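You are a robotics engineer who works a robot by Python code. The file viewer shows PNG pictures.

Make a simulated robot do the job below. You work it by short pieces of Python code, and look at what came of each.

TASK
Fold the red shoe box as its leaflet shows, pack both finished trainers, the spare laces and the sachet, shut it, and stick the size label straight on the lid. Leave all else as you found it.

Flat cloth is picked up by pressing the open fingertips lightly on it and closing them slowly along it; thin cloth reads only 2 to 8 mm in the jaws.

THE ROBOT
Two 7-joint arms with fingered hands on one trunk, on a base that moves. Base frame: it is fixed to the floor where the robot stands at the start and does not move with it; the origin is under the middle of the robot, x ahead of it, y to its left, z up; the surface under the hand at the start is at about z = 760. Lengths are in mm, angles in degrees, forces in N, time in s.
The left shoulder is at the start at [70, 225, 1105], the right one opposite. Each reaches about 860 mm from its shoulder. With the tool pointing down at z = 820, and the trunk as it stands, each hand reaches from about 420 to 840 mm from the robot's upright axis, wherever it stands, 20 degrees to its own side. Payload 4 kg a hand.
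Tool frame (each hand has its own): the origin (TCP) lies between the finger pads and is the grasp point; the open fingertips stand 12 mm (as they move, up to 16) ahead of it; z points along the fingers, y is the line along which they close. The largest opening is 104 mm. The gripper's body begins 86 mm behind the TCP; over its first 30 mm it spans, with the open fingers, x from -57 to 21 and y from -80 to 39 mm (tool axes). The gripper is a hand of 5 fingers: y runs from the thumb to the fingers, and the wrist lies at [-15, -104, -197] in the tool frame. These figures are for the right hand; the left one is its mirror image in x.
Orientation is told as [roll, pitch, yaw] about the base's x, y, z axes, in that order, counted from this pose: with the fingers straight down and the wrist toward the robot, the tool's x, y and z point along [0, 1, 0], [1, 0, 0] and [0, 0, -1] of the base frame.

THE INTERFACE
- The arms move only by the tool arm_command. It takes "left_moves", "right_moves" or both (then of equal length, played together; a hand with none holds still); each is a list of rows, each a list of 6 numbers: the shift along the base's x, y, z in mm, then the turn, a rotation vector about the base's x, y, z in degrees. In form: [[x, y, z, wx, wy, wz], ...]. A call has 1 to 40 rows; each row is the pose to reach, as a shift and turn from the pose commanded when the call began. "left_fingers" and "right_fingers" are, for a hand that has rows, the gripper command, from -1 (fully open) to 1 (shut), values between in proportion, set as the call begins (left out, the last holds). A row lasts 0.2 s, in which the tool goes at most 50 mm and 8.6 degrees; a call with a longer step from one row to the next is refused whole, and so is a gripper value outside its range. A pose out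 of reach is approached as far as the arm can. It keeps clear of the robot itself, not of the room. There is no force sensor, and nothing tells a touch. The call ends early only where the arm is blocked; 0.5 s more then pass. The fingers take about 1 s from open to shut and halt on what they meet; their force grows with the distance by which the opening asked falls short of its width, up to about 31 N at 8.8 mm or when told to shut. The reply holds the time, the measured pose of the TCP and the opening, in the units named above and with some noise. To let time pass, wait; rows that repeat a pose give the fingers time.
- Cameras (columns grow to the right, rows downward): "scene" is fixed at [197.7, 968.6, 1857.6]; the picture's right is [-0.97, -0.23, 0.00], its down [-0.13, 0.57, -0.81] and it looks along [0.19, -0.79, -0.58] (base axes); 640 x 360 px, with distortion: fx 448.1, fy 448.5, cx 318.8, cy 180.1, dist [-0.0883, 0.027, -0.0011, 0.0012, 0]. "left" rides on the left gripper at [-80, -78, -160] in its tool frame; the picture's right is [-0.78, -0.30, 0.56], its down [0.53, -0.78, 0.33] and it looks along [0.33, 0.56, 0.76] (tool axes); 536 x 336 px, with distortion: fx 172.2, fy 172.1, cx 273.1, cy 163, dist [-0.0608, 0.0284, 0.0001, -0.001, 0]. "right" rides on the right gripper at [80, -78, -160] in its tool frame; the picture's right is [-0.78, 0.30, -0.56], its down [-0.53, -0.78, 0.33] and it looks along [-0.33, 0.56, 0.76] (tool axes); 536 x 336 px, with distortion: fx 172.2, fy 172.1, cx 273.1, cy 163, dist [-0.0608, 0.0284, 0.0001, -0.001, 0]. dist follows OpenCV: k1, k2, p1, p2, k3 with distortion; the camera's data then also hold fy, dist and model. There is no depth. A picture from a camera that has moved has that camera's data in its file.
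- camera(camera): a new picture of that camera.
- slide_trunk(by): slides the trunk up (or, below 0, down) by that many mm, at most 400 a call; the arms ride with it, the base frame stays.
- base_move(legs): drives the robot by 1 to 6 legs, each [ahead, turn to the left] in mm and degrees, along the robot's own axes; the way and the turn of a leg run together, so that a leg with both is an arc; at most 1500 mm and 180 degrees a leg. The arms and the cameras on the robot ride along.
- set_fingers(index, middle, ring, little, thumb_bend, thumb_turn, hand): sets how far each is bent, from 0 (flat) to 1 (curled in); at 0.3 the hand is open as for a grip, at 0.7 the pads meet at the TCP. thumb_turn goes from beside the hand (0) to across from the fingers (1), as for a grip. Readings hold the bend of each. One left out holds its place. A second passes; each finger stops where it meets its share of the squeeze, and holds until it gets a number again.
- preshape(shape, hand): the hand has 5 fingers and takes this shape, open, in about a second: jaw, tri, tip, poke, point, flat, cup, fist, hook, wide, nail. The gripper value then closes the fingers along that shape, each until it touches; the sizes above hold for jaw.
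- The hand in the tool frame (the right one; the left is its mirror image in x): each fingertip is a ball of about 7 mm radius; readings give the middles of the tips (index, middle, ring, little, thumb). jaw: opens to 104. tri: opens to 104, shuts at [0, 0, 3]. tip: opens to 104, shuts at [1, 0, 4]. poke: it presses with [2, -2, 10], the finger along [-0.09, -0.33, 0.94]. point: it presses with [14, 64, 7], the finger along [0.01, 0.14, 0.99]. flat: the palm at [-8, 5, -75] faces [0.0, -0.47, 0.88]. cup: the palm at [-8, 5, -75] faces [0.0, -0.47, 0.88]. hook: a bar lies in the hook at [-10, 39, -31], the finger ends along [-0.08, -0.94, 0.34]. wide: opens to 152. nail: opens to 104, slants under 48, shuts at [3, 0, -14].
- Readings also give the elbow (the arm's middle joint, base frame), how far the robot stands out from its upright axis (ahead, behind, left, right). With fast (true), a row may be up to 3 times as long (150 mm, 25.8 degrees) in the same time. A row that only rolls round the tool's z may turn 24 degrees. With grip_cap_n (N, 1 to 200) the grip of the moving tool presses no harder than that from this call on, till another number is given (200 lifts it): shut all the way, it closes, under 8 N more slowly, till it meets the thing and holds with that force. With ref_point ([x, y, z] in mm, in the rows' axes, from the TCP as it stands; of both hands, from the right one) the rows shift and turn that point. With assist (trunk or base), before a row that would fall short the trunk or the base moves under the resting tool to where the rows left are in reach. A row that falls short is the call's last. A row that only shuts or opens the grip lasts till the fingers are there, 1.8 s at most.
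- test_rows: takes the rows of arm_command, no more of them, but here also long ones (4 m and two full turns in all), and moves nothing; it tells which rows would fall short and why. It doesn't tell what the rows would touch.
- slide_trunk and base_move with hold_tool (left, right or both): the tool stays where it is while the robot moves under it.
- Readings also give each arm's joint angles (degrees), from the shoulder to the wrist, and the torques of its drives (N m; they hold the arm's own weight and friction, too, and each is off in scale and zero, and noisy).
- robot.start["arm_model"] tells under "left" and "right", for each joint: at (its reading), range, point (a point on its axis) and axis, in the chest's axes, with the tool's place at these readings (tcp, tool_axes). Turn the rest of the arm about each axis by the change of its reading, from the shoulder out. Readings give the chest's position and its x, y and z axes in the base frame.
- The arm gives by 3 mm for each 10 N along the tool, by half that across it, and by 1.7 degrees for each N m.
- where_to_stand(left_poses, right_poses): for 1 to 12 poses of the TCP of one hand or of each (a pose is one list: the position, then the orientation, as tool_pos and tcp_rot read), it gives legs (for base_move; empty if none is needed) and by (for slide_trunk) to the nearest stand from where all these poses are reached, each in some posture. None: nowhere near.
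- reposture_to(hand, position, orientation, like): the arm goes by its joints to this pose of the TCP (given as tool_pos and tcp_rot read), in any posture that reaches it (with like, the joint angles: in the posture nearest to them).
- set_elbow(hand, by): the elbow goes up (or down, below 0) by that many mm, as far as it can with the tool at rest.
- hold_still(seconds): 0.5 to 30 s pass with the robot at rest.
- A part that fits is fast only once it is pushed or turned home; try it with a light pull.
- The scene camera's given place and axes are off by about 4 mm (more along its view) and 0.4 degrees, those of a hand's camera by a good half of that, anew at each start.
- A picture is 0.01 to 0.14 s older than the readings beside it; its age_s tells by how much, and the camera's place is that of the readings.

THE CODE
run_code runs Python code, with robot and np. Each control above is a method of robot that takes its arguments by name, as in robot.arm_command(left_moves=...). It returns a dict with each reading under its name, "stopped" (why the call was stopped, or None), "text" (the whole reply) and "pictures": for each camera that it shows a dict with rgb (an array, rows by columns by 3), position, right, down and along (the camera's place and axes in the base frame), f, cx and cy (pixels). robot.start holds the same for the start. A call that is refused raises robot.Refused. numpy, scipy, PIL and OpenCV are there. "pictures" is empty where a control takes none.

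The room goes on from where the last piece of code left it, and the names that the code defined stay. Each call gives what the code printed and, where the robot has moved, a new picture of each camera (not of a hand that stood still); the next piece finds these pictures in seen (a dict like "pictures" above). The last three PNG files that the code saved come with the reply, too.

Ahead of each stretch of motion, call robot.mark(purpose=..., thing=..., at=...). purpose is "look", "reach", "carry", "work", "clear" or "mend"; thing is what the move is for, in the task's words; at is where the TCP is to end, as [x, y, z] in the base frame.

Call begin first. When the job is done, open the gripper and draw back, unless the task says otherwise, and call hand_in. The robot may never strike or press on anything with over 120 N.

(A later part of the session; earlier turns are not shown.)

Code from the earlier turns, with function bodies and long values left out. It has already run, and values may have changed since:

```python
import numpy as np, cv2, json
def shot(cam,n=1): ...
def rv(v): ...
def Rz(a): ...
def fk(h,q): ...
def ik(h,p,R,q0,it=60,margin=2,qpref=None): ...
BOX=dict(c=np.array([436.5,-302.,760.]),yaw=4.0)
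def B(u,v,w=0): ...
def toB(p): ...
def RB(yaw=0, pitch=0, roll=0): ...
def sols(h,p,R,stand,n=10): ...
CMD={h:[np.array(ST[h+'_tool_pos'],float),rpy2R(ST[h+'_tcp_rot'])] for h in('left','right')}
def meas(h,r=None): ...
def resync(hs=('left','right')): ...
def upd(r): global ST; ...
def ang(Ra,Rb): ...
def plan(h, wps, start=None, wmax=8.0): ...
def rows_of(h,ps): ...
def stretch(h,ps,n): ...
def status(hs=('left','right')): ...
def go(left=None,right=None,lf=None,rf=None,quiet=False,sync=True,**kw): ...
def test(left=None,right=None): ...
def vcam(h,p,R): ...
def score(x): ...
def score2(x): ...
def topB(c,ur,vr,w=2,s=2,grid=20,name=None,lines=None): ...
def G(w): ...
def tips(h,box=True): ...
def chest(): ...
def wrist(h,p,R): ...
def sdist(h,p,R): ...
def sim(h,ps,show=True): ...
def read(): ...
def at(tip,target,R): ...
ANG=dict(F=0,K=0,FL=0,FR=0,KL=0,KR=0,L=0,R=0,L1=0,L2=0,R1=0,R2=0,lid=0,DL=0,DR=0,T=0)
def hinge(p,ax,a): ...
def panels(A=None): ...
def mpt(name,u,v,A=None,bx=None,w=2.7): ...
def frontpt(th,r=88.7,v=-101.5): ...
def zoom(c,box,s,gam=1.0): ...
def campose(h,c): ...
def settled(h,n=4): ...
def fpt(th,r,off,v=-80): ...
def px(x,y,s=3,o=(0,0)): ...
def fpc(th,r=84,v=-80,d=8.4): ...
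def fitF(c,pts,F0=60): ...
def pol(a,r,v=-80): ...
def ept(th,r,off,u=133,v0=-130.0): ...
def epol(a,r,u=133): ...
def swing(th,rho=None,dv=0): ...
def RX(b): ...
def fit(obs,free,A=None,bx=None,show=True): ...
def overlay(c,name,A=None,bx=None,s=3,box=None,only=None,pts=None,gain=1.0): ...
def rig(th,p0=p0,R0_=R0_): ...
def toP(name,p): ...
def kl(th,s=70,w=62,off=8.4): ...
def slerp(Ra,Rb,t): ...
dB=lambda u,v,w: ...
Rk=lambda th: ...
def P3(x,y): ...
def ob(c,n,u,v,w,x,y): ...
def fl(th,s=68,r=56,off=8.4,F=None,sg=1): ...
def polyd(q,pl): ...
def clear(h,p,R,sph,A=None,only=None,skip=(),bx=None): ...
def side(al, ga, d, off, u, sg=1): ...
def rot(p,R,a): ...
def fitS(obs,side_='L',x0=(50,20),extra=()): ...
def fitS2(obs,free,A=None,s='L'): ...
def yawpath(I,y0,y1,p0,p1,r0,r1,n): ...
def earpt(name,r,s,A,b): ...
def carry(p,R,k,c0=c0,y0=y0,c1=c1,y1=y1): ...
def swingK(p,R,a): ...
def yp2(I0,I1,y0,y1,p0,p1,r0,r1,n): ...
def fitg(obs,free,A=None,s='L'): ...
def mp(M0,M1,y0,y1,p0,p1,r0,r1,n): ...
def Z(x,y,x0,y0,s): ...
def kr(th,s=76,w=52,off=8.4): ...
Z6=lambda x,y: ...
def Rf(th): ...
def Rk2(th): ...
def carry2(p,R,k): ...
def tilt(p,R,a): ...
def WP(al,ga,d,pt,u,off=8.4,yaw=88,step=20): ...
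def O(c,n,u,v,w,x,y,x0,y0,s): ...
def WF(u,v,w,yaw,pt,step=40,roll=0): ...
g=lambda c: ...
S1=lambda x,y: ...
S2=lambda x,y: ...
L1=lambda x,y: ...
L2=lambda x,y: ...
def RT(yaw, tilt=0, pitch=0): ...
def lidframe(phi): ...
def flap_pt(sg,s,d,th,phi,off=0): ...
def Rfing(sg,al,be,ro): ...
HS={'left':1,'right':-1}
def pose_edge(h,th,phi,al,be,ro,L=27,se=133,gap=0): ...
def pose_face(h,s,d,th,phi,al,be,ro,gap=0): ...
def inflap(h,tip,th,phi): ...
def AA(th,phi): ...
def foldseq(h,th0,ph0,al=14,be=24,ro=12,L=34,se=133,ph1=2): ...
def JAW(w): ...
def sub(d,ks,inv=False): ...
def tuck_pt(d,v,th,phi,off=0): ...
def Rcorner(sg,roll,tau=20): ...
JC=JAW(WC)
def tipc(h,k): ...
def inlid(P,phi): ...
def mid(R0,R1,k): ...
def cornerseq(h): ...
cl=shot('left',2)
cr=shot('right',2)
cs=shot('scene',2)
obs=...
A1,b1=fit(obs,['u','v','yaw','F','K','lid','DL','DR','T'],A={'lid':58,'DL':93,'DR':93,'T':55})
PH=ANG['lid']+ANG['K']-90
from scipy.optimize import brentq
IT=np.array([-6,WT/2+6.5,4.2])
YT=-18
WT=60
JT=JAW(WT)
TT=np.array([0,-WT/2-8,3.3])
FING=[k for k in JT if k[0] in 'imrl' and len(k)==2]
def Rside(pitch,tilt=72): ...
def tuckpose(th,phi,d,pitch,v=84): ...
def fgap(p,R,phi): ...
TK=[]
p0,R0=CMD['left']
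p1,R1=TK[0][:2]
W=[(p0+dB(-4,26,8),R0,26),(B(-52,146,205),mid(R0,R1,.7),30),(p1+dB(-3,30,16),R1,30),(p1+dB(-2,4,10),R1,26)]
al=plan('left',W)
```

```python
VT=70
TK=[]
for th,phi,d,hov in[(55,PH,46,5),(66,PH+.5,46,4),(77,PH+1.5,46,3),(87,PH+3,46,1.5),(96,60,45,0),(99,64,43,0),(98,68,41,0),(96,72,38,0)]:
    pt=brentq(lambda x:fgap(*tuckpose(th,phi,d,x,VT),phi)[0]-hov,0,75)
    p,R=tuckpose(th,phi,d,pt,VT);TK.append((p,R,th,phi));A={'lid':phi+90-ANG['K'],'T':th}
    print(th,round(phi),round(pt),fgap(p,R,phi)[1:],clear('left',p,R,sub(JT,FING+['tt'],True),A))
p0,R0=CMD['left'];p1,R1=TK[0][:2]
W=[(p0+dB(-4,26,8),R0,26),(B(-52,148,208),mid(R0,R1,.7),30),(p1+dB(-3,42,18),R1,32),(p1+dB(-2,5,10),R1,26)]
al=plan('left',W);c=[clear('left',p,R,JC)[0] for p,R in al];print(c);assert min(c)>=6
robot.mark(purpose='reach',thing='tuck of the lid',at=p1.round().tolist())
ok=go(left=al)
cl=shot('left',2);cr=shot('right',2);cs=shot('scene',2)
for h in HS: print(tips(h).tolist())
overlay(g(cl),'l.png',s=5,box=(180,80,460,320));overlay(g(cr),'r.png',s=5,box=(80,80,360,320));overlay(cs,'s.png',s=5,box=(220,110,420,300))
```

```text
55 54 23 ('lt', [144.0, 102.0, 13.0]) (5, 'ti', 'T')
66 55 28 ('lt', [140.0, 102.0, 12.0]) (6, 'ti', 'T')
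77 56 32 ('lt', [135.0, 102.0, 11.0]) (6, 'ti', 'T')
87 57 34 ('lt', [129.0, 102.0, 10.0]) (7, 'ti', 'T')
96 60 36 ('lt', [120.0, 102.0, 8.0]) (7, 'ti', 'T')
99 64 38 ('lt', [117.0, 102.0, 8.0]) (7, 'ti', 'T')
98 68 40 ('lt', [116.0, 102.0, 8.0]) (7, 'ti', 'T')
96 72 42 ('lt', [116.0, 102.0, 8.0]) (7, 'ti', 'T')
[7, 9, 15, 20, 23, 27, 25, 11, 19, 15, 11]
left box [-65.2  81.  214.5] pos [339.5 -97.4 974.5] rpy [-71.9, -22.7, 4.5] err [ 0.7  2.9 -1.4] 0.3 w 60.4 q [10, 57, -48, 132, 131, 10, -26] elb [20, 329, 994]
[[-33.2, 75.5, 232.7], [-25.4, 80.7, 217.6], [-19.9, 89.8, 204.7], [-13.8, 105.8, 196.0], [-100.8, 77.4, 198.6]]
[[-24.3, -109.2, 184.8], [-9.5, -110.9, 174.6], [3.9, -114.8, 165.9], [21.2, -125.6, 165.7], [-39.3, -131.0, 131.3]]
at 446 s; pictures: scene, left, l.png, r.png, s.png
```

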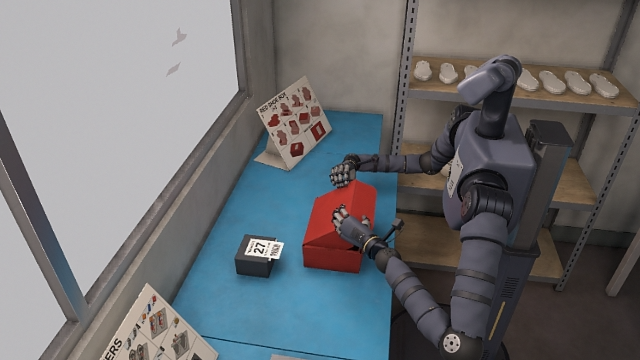

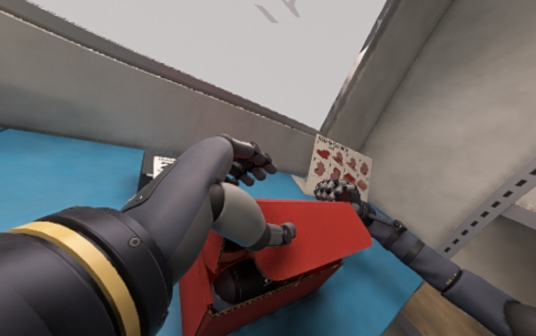

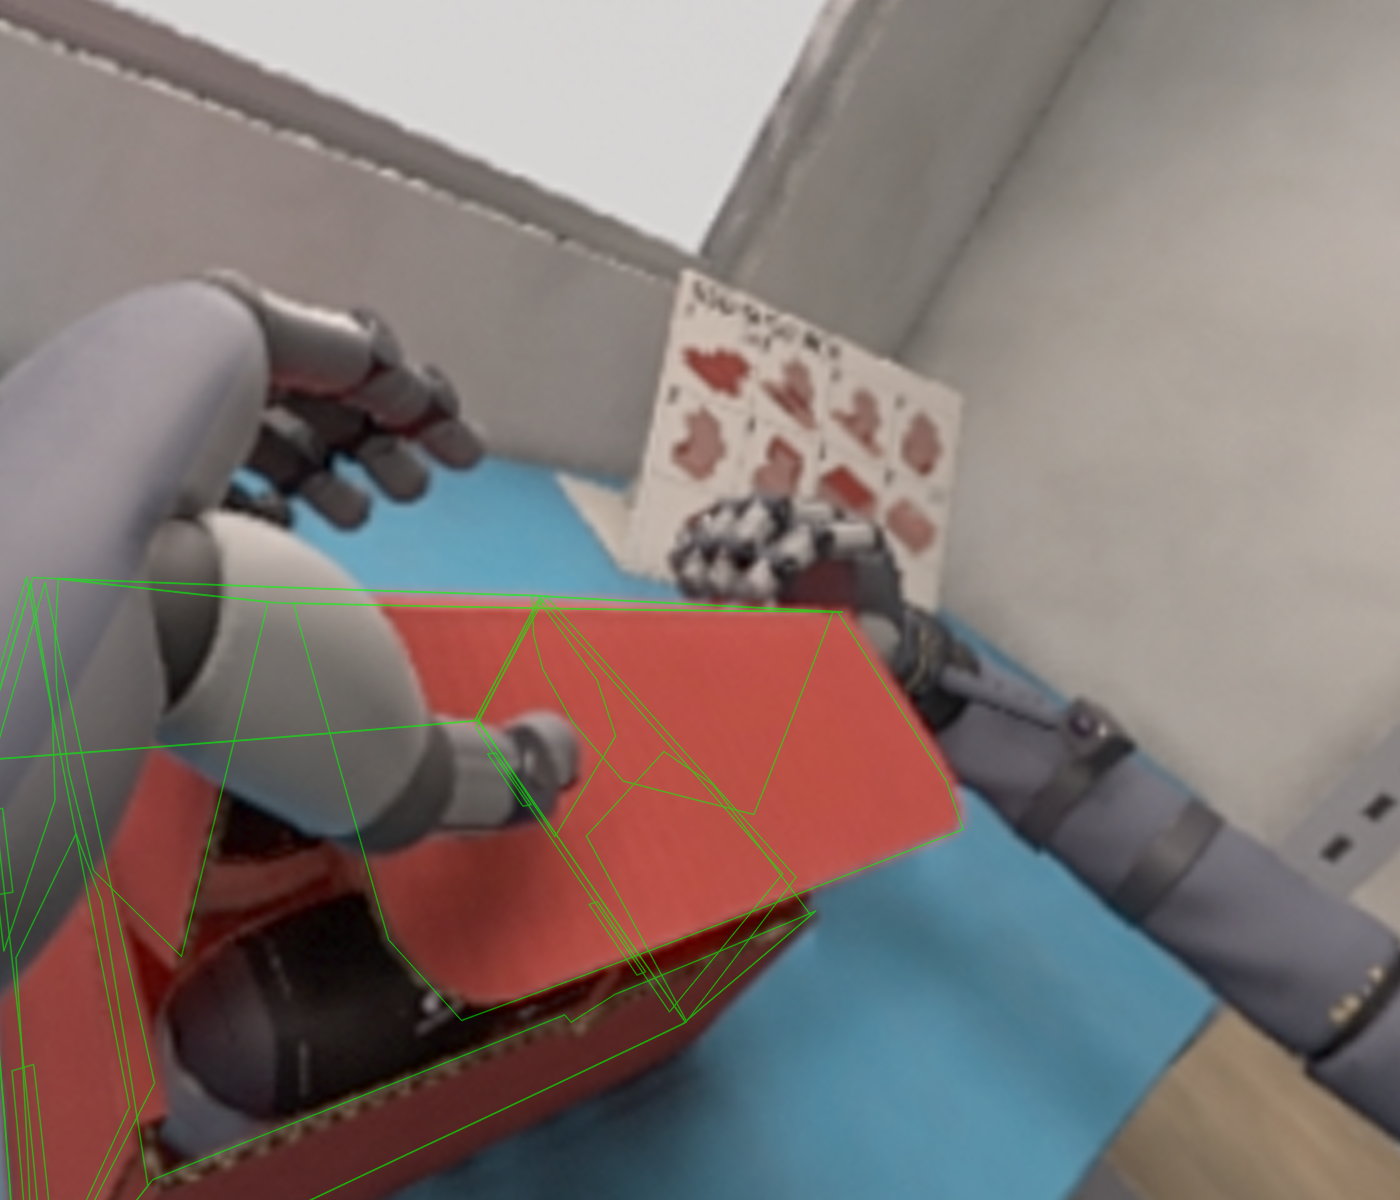

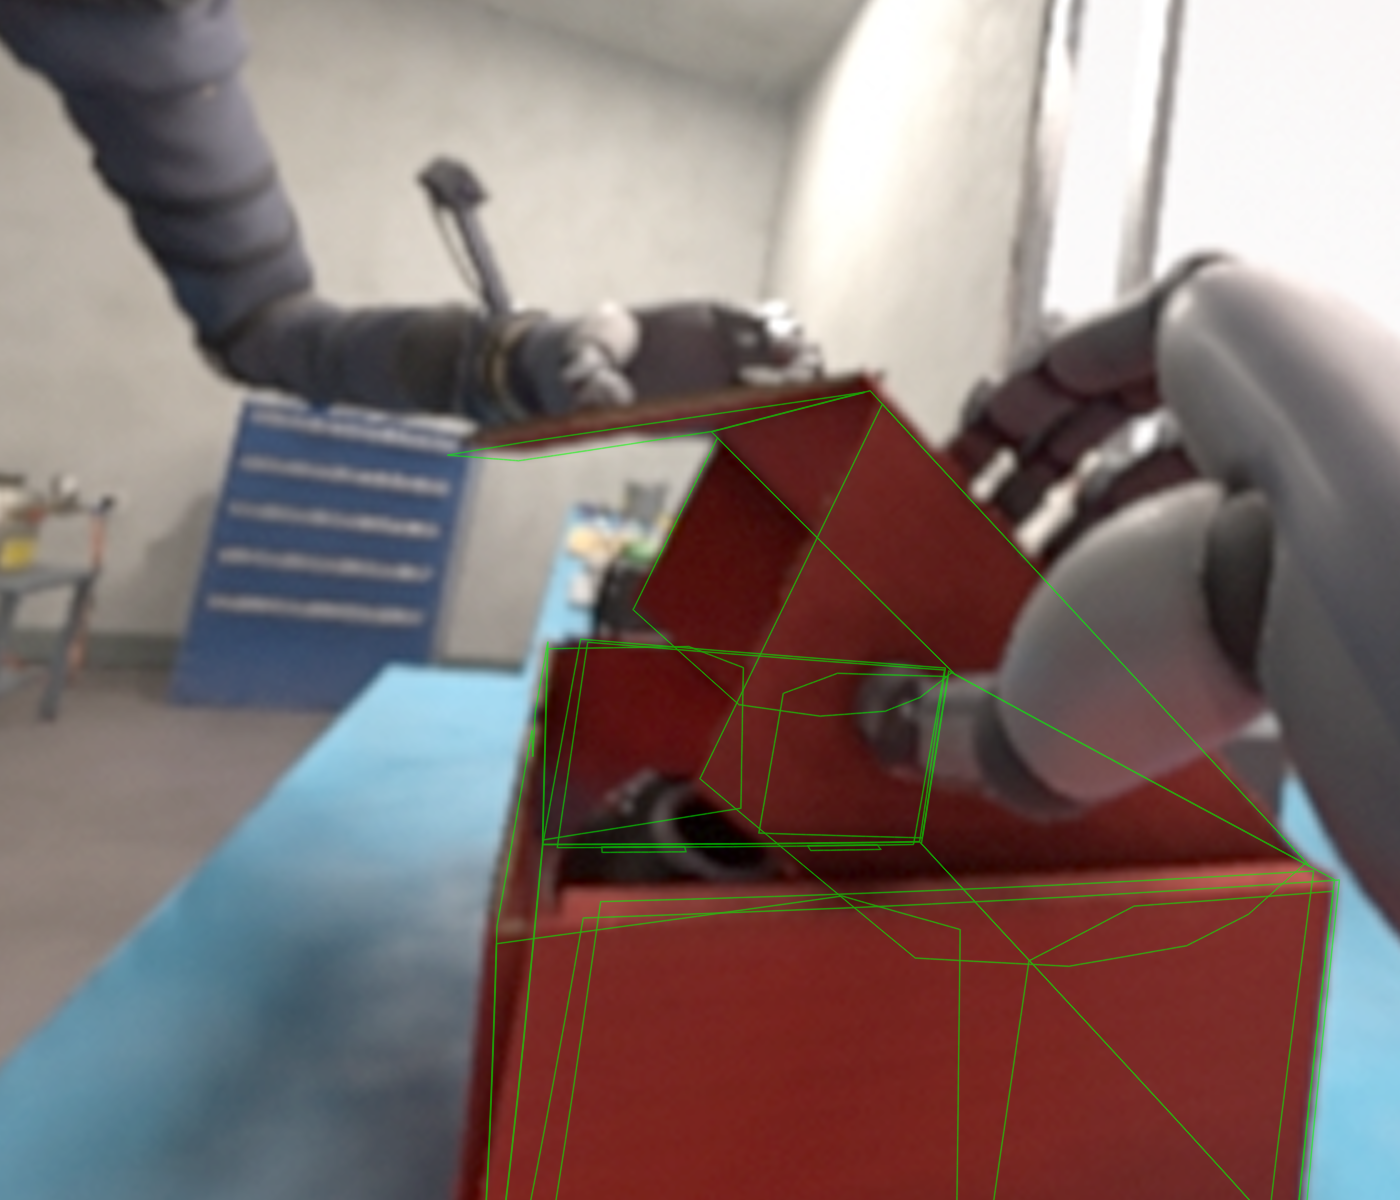

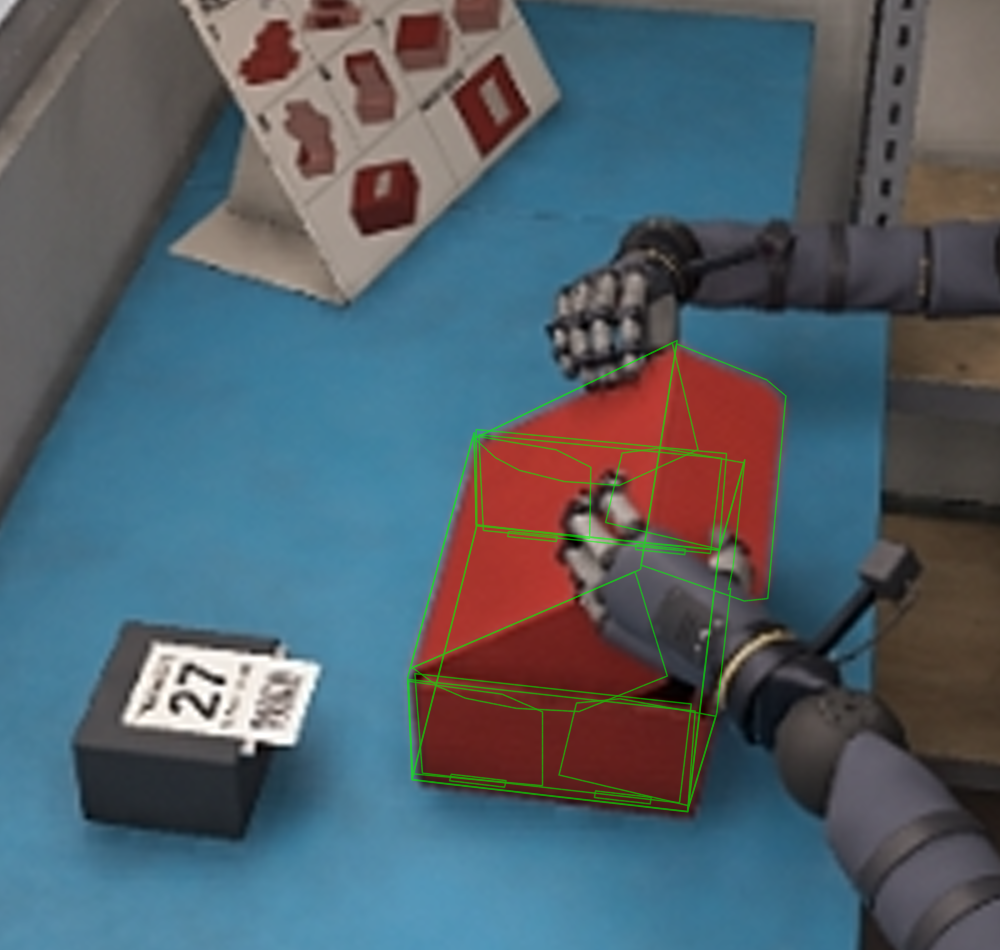

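```python
robot.mark(purpose='work',thing='tuck of the lid',at=TK[4][0].round().tolist())
ok=go(left=[s[:2] for s in TK[:5]])
cl=shot('left',2);cr=shot('right',2);cs=shot('scene',2)
for h in HS: print(tips(h).tolist())
A={'lid':TK[4][3]+90-ANG['K'],'T':TK[4][2]}
overlay(g(cl),'l.png',A,s=5,box=(180,80,460,320));overlay(g(cr),'r.png',A,s=5,box=(80,80,360,320));overlay(cs,'s.png',A,s=5,box=(220,110,420,300))
```

```text
left box [-57.8  75.1 166.2] pos [ 347.3 -102.7  926.2] rpy [-71.8, -35.4, 4.0] err [ 0.2  2.  -1.2] 0.4 w 61.5 q [-11, 30, -21, 119, 122, -19, -46] elb [-59, 212, 894]
[[-30.7, 69.4, 191.0], [-19.7, 74.5, 178.0], [-11.4, 83.6, 166.6], [-3.5, 99.6, 159.5], [-89.8, 72.2, 143.4]]
[[-21.3, -105.1, 194.5], [-5.0, -104.7, 187.2], [11.4, -108.0, 182.8], [27.5, -118.2, 182.8], [-41.7, -131.6, 125.2]]
at 447 s; pictures: scene, right, left, l.png, r.png, s.png
```

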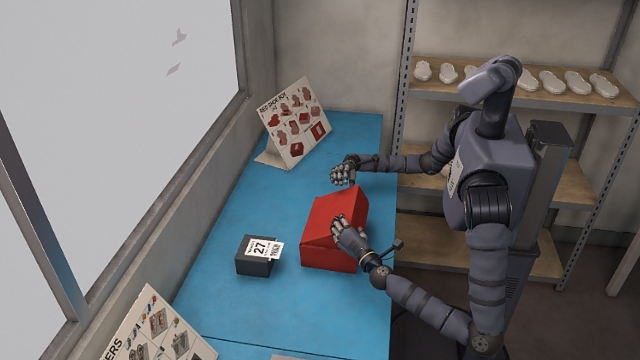

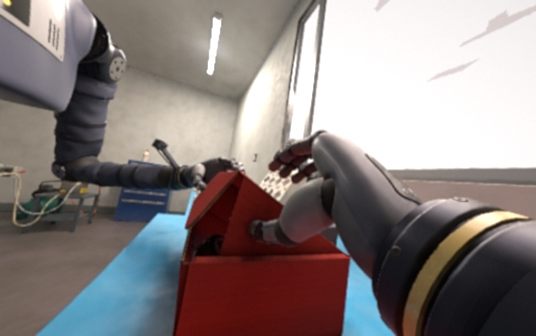

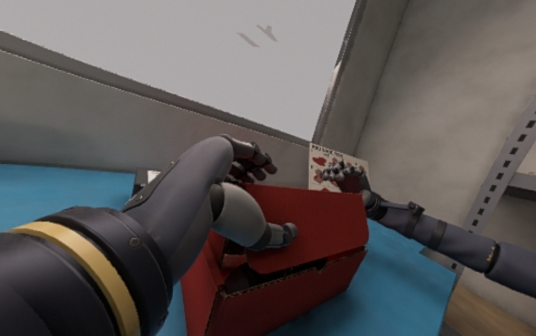

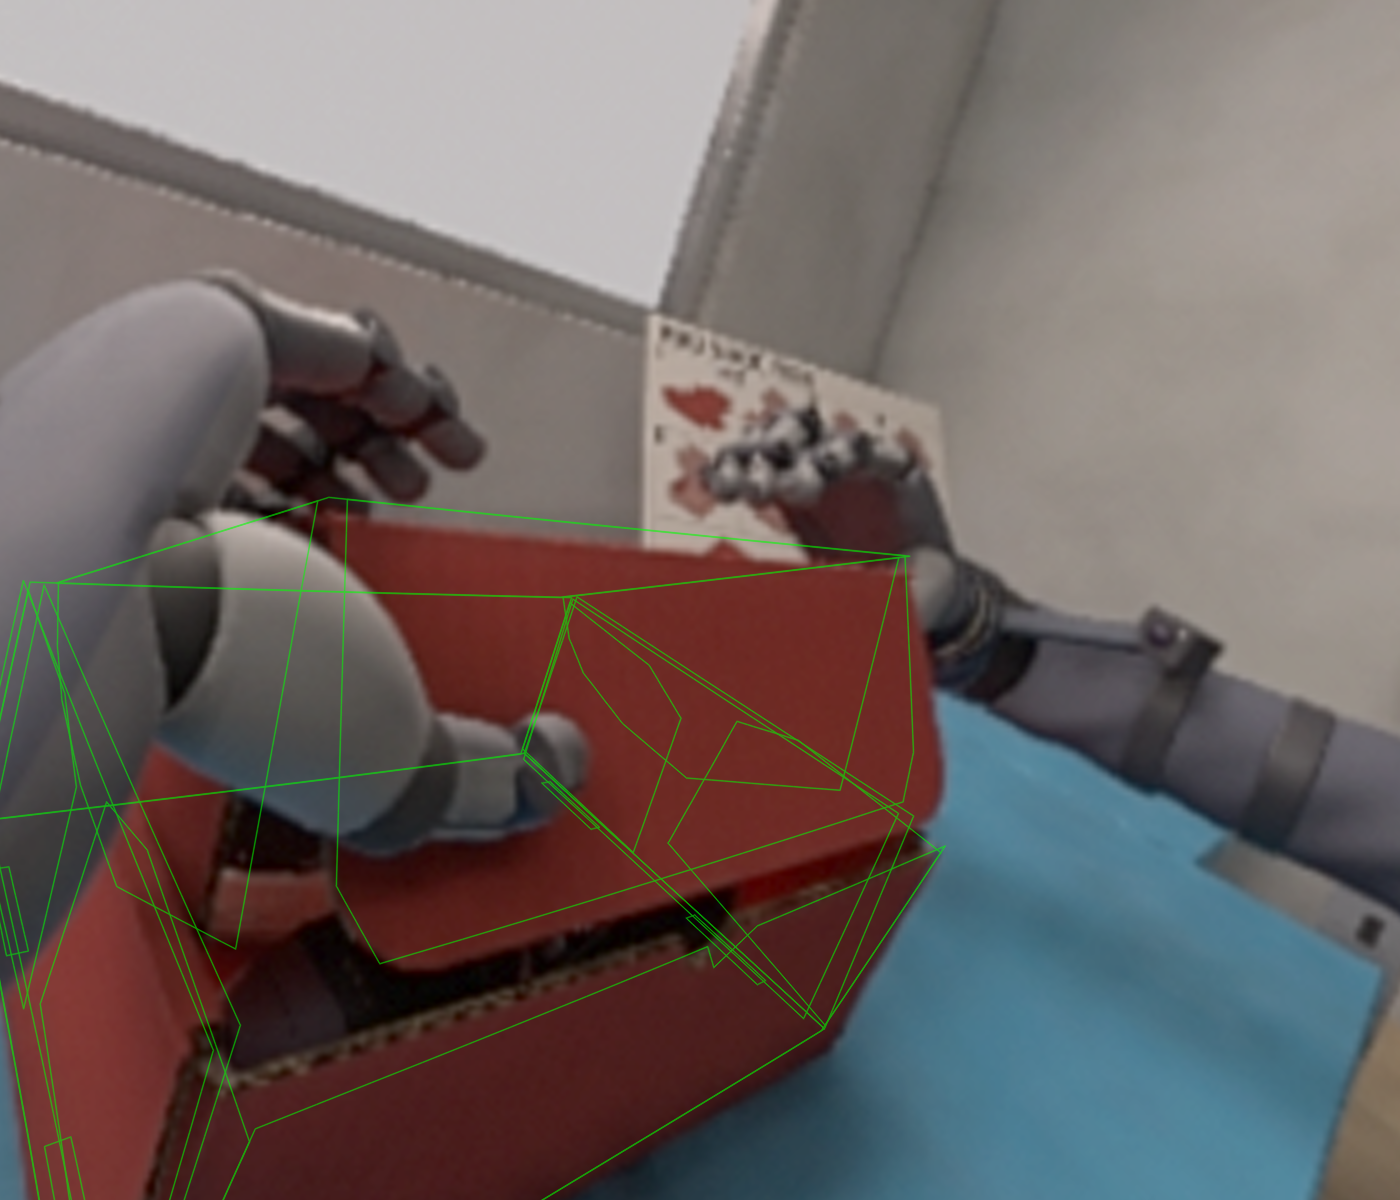

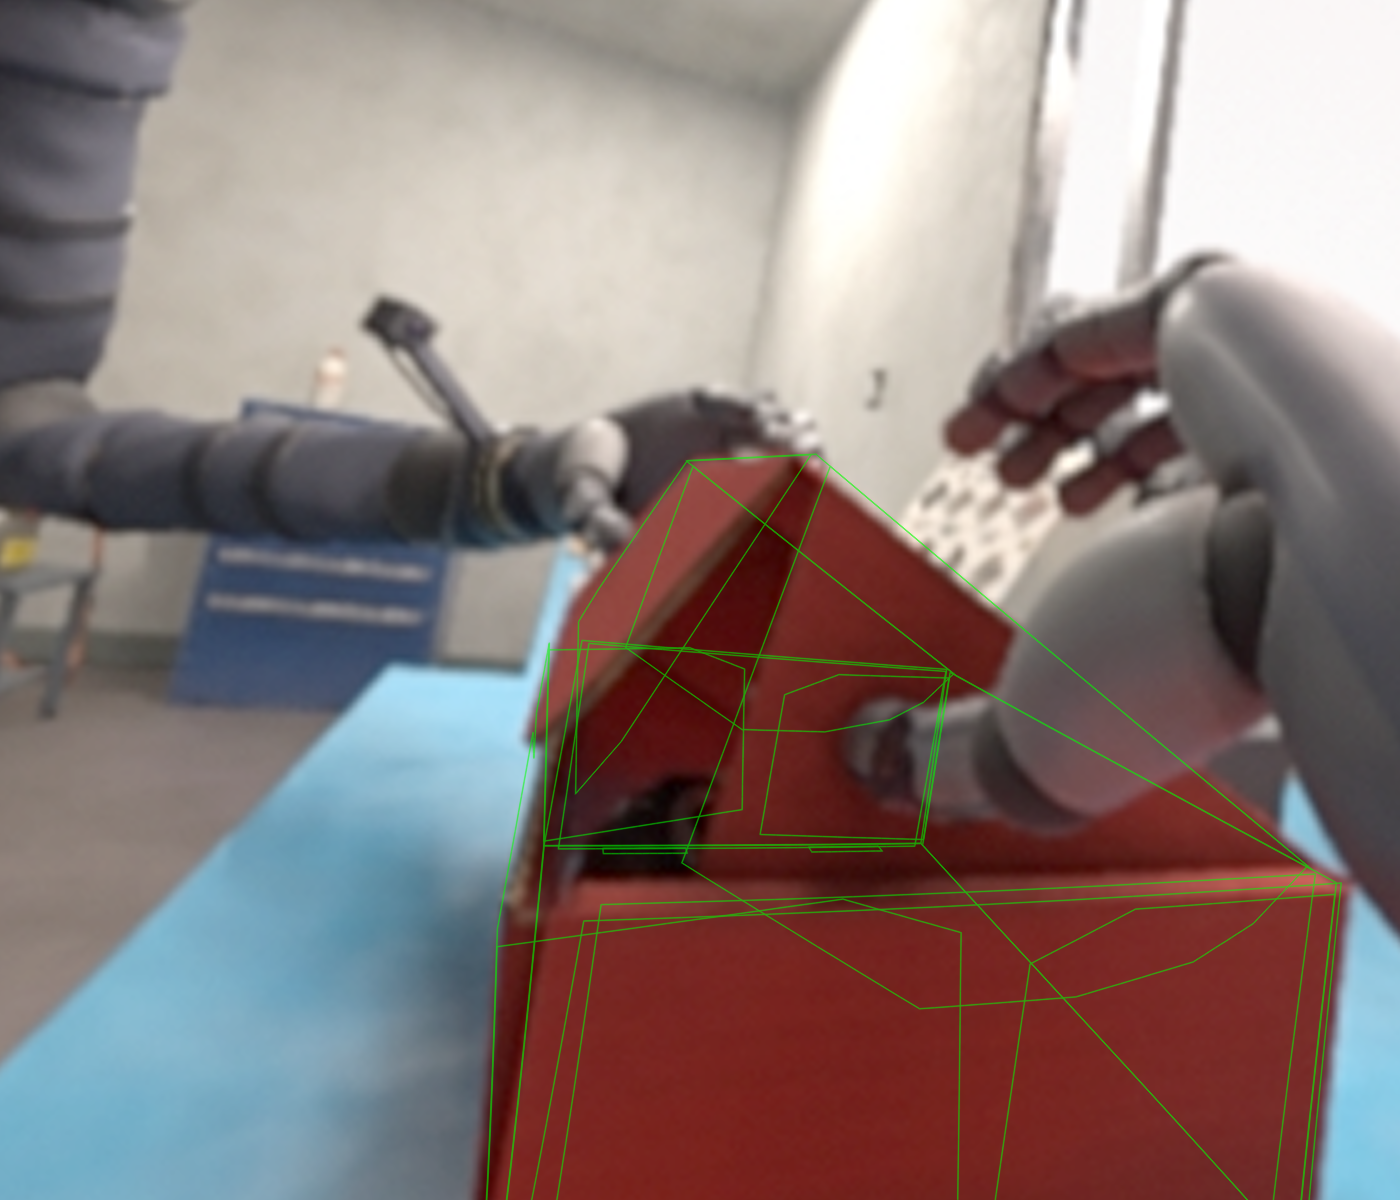

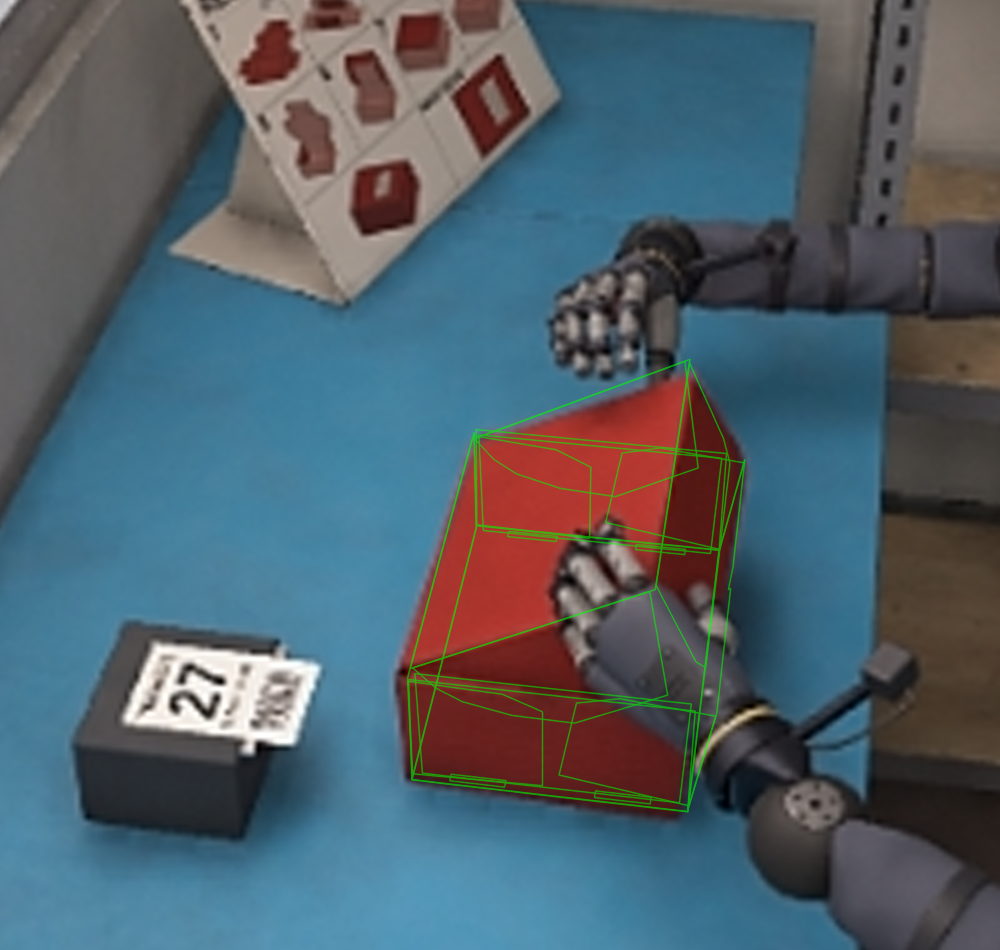

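```python
obs=[O(cl,'lid',362,124,0,318,516,180,80,5),O(cl,'lid',362,-122,0,905,570,180,80,5),O(cl,'F',-183,130.5,1.4,226,1082,180,80,5),O(cl,'F',-183,-130.5,1.4,932,848,180,80,5),O(cl,'F',-172,0,1.4,692,952,180,80,5),O(cl,'base',-93.4,-134.4,0,830,1050,180,80,5),
O(cl,'T',(442,-100,442,100),None,1.4,480,965,180,80,5),O(cl,'T',(442,-100,442,100),None,1.4,900,826,180,80,5),
O(cr,'lid',362,-124,1.4,800,460,80,80,5),O(cr,'lid',362,122,0,690,463,80,80,5),O(cr,'F',-183,-130.5,1.4,510,915,80,80,5),O(cr,'K',183,-130.5,0,1350,884,80,80,5),O(cr,'T',440,-108,1.4,532,738,80,80,5),
O(cs,'base',93.4,134.4,0,408,779,220,110,5),O(cs,'base',-93.4,134.4,0,680,816,220,110,5),O(cs,'K',183,130.5,0,398,680,220,110,5),O(cs,'lid',362,-122,0,690,374,220,110,5)]
A1,b1=fit(obs,['u','v','yaw','F','K','lid','T'],A={'lid':62,'DL':90,'DR':92,'T':85})
BOX.update(b1);ANG.update(A1);PH=ANG['lid']+ANG['K']-90;print(PH)
print(lidframe(PH)[0],tuck_pt(0,0,ANG['T'],PH),tuck_pt(80,0,ANG['T'],PH,1.4),(panels()['F'][0]@[-183,50,2.8,1])[:3])
def intuck(P):
    q=np.linalg.inv(panels()['T'][0])@np.r_[toB(P),1];return np.array([q[0]-362,q[1],1.4-q[2]]).round(1)
for h in HS: print(h,[inlid(B(*t),PH).round(1).tolist() for t in tips(h)])
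print(intuck(B(*tips('left')[4])))
overlay(g(cl),'l.png',s=5,box=(180,80,460,320));overlay(g(cr),'r.png',s=5,box=(80,80,360,320))
```

```text
{'u': -0.8, 'v': 0.0, 'yaw': -1.0, 'F': 85.2, 'K': 87.8, 'lid': 63.4, 'T': 84.9} c [ 409.7 -173.3  760. ] yaw 3.3 res [-2.6 -2.9  1.1 -1.4  0.5  1.   0.7 -1.7  0.9  0.4  0.6 -1.7 -1.3 -0.2
  0.4  1.5  0.   0.5  1.4  0.7 -1.5  0.3 -2.7  2.9 -0.1  0.2  1.3  0.
  0.4 -1.   0.4 -2.3]
61.19712207759517
[95.44719203  0.         92.33468462] [-61.40737204   0.         178.57647108] [-107.18101297    0.          112.9507612 ] [-98.15620041  50.          92.20231933]
left [[158.3, 68.8, 25.5], [142.5, 74.1, 19.4], [129.9, 83.4, 13.3], [119.9, 99.5, 10.7], [187.3, 70.6, -44.7]]
right [[149.2, -105.5, 34.6], [131.4, -104.8, 36.0], [114.8, -107.8, 40.1], [100.6, -117.7, 47.9], [133.2, -132.3, -35.7]]
[45.3 70.6  4.3]
at 447 s; pictures: l.png, r.png
```

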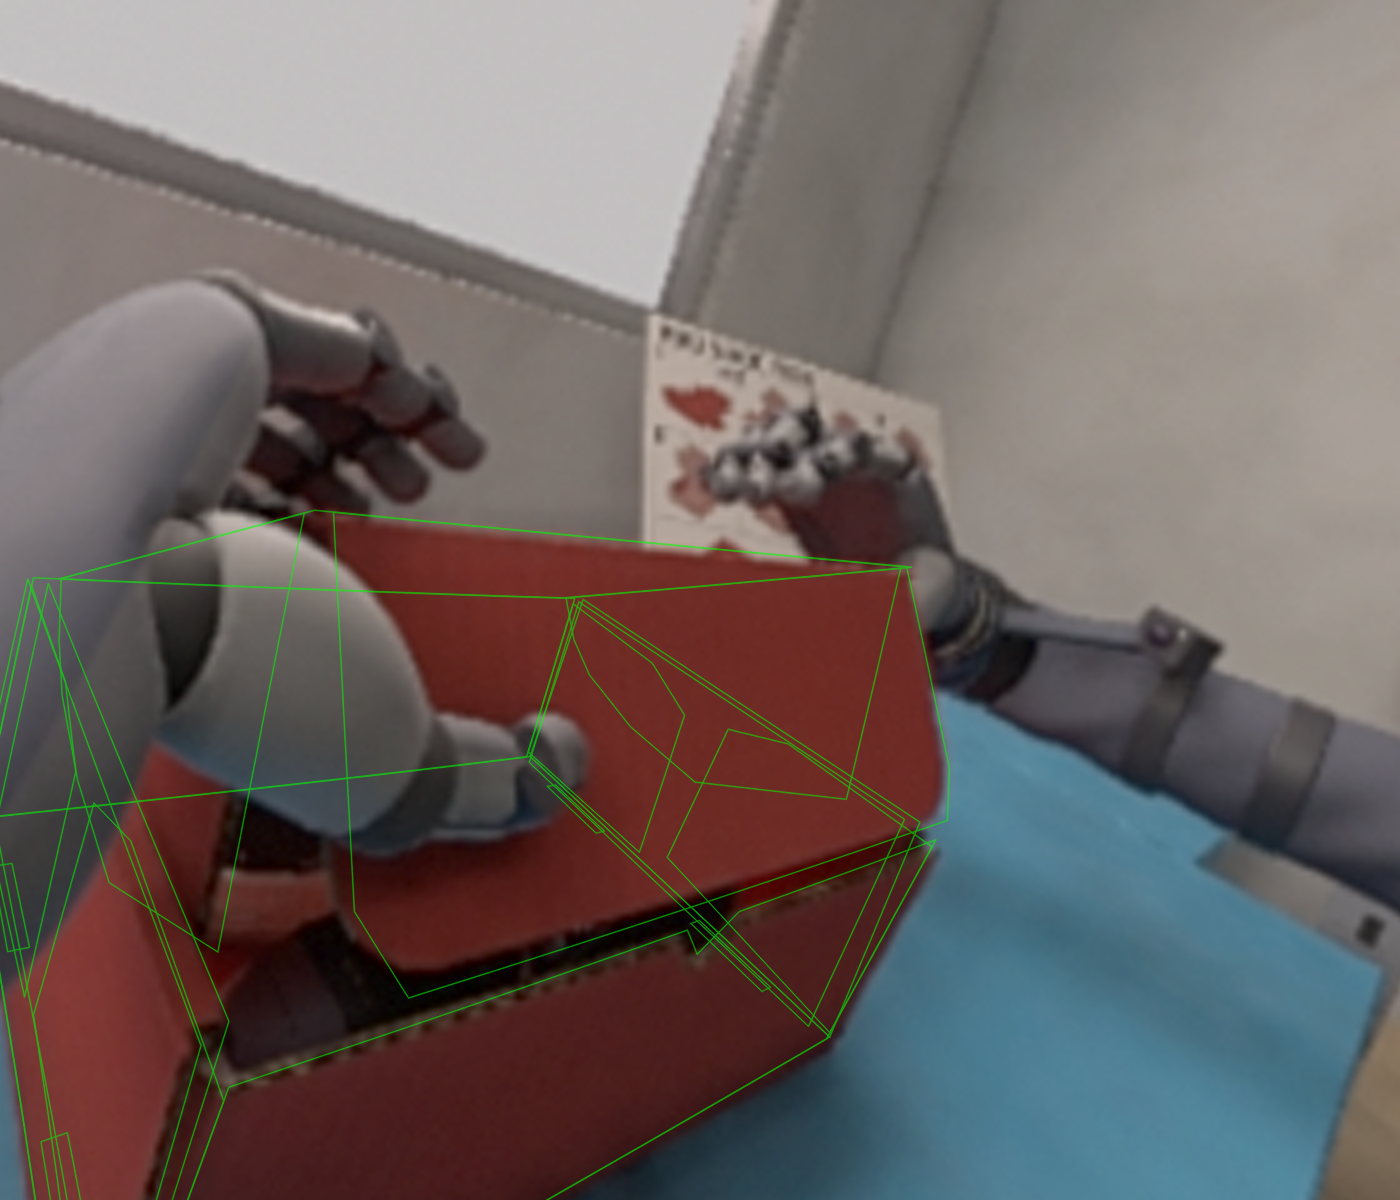

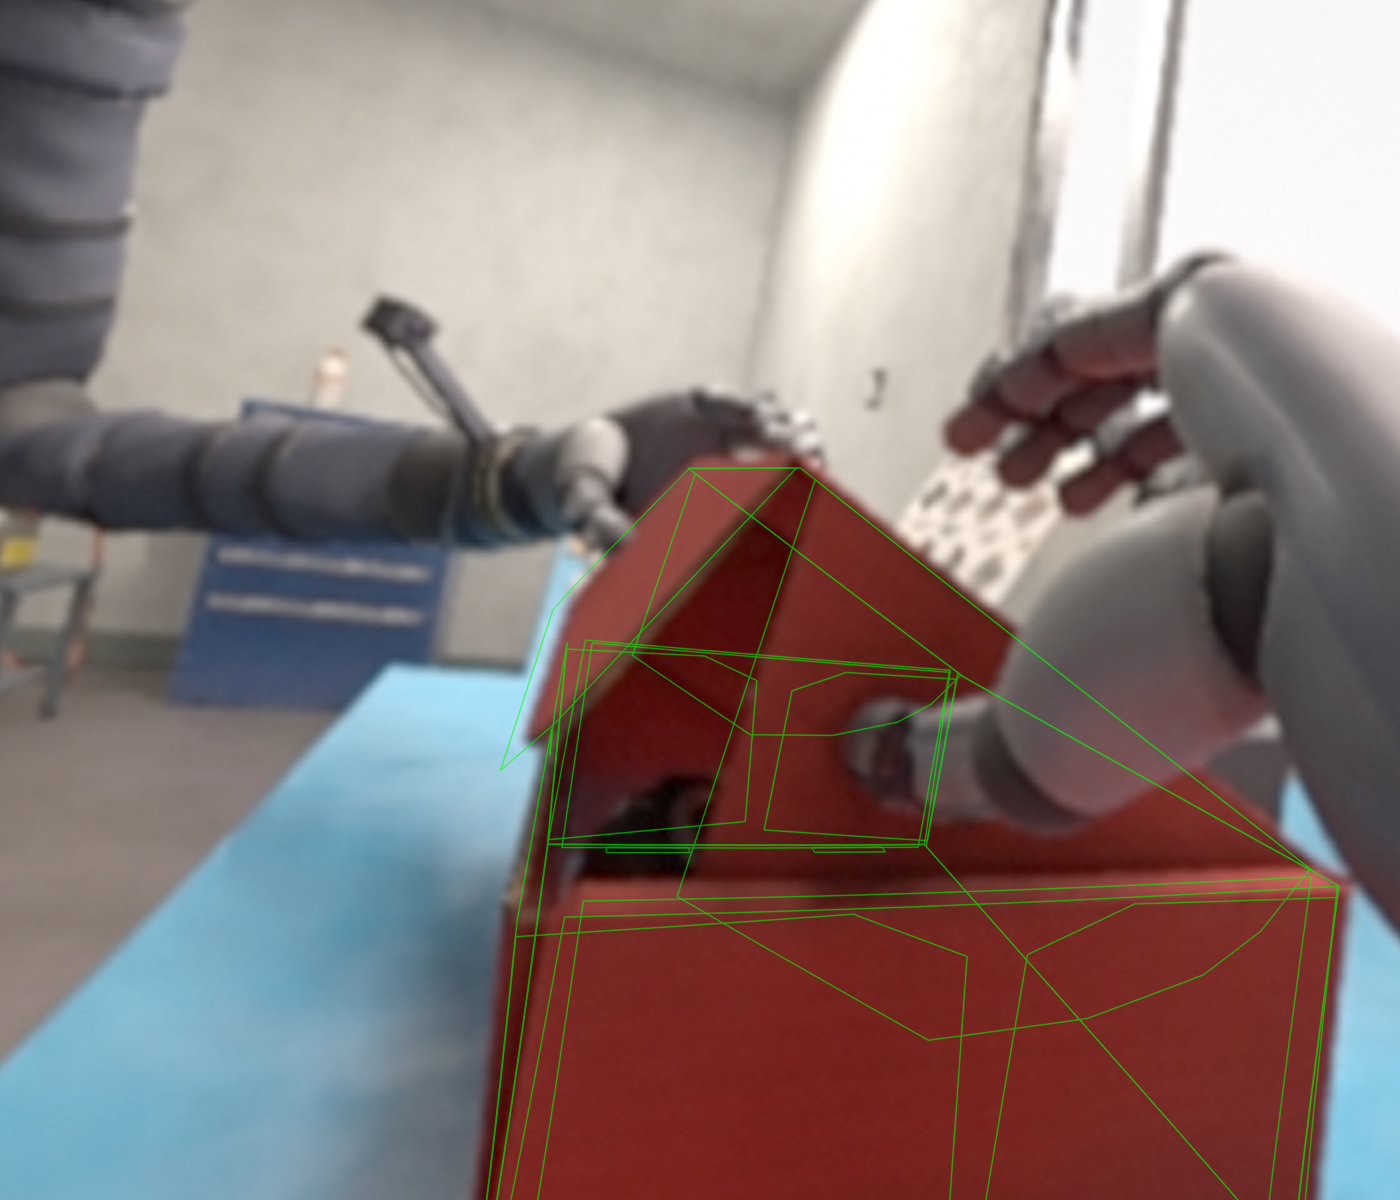

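```python
p0,R0=CMD['left'];t0=tuck_pt(45,70,87,PH,8.8)
ps=[(p0+dB(*(tuck_pt(45,70,th,phi,8.8)-t0)),R0) for th,phi in[(94,PH+.3),(101,PH+.8)]]
print([toB(p).round(1) for p,R in ps],[fgap(p,R,PH+.8) for p,R in ps])
pr,Rr=CMD['right']
robot.mark(purpose='work',thing='tuck of the lid',at=ps[-1][0].round().tolist())
ok=go(left=ps,right=plan('right',[(pr+dB(0,-30,10),Rr,16)]))
cl=shot('left',2);cr=shot('right',2);cs=shot('scene',2)
for h in HS: print(tips(h).tolist())
A={'lid':PH+.8+90-ANG['K'],'T':100}
overlay(g(cl),'l.png',A,s=5,box=(180,80,460,320));overlay(g(cr),'r.png',A,s=7,box=(130,130,330,300));overlay(cs,'s.png',A,s=5,box=(220,110,420,300))
```

```text
[array([-54.3,  72.1, 162.8]), array([-50. ,  72.1, 158.3])] [(np.float64(0.634798883227568), 'lt', [117.0, 102.0, 9.0]), (np.float64(-1.3263003085489768), 'lt', [111.0, 102.0, 7.0])]
left box [-51.2  73.  159.2] pos [ 354.4 -103.4  919.2] rpy [-71.7, -35.7, 3.9] err [-1.2  0.9  0.9] 0.3 w 51.6 q [-11, 28, -21, 117, 122, -21, -47] elb [-55, 208, 886]
right box [ -26.5 -154.2  168.8] pos [ 392.2 -328.8  928.8] rpy [49.4, -60.9, 49.3] err [-3.6 -2.2  1.4] 0.4 w 61.3 q [10, 35, -8, 82, 142, -83, -71] elb [102, -570, 916]
[[-27.7, 67.1, 182.3], [-16.1, 72.9, 170.2], [-5.0, 82.2, 159.9], [2.6, 98.7, 154.3], [-78.5, 69.2, 142.4]]
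[[-20.3, -138.1, 202.9], [-4.0, -137.4, 195.6], [12.5, -140.4, 191.2], [28.7, -150.3, 191.2], [-40.2, -164.9, 133.6]]
at 448 s; pictures: scene, right, left, l.png, r.png, s.png
```

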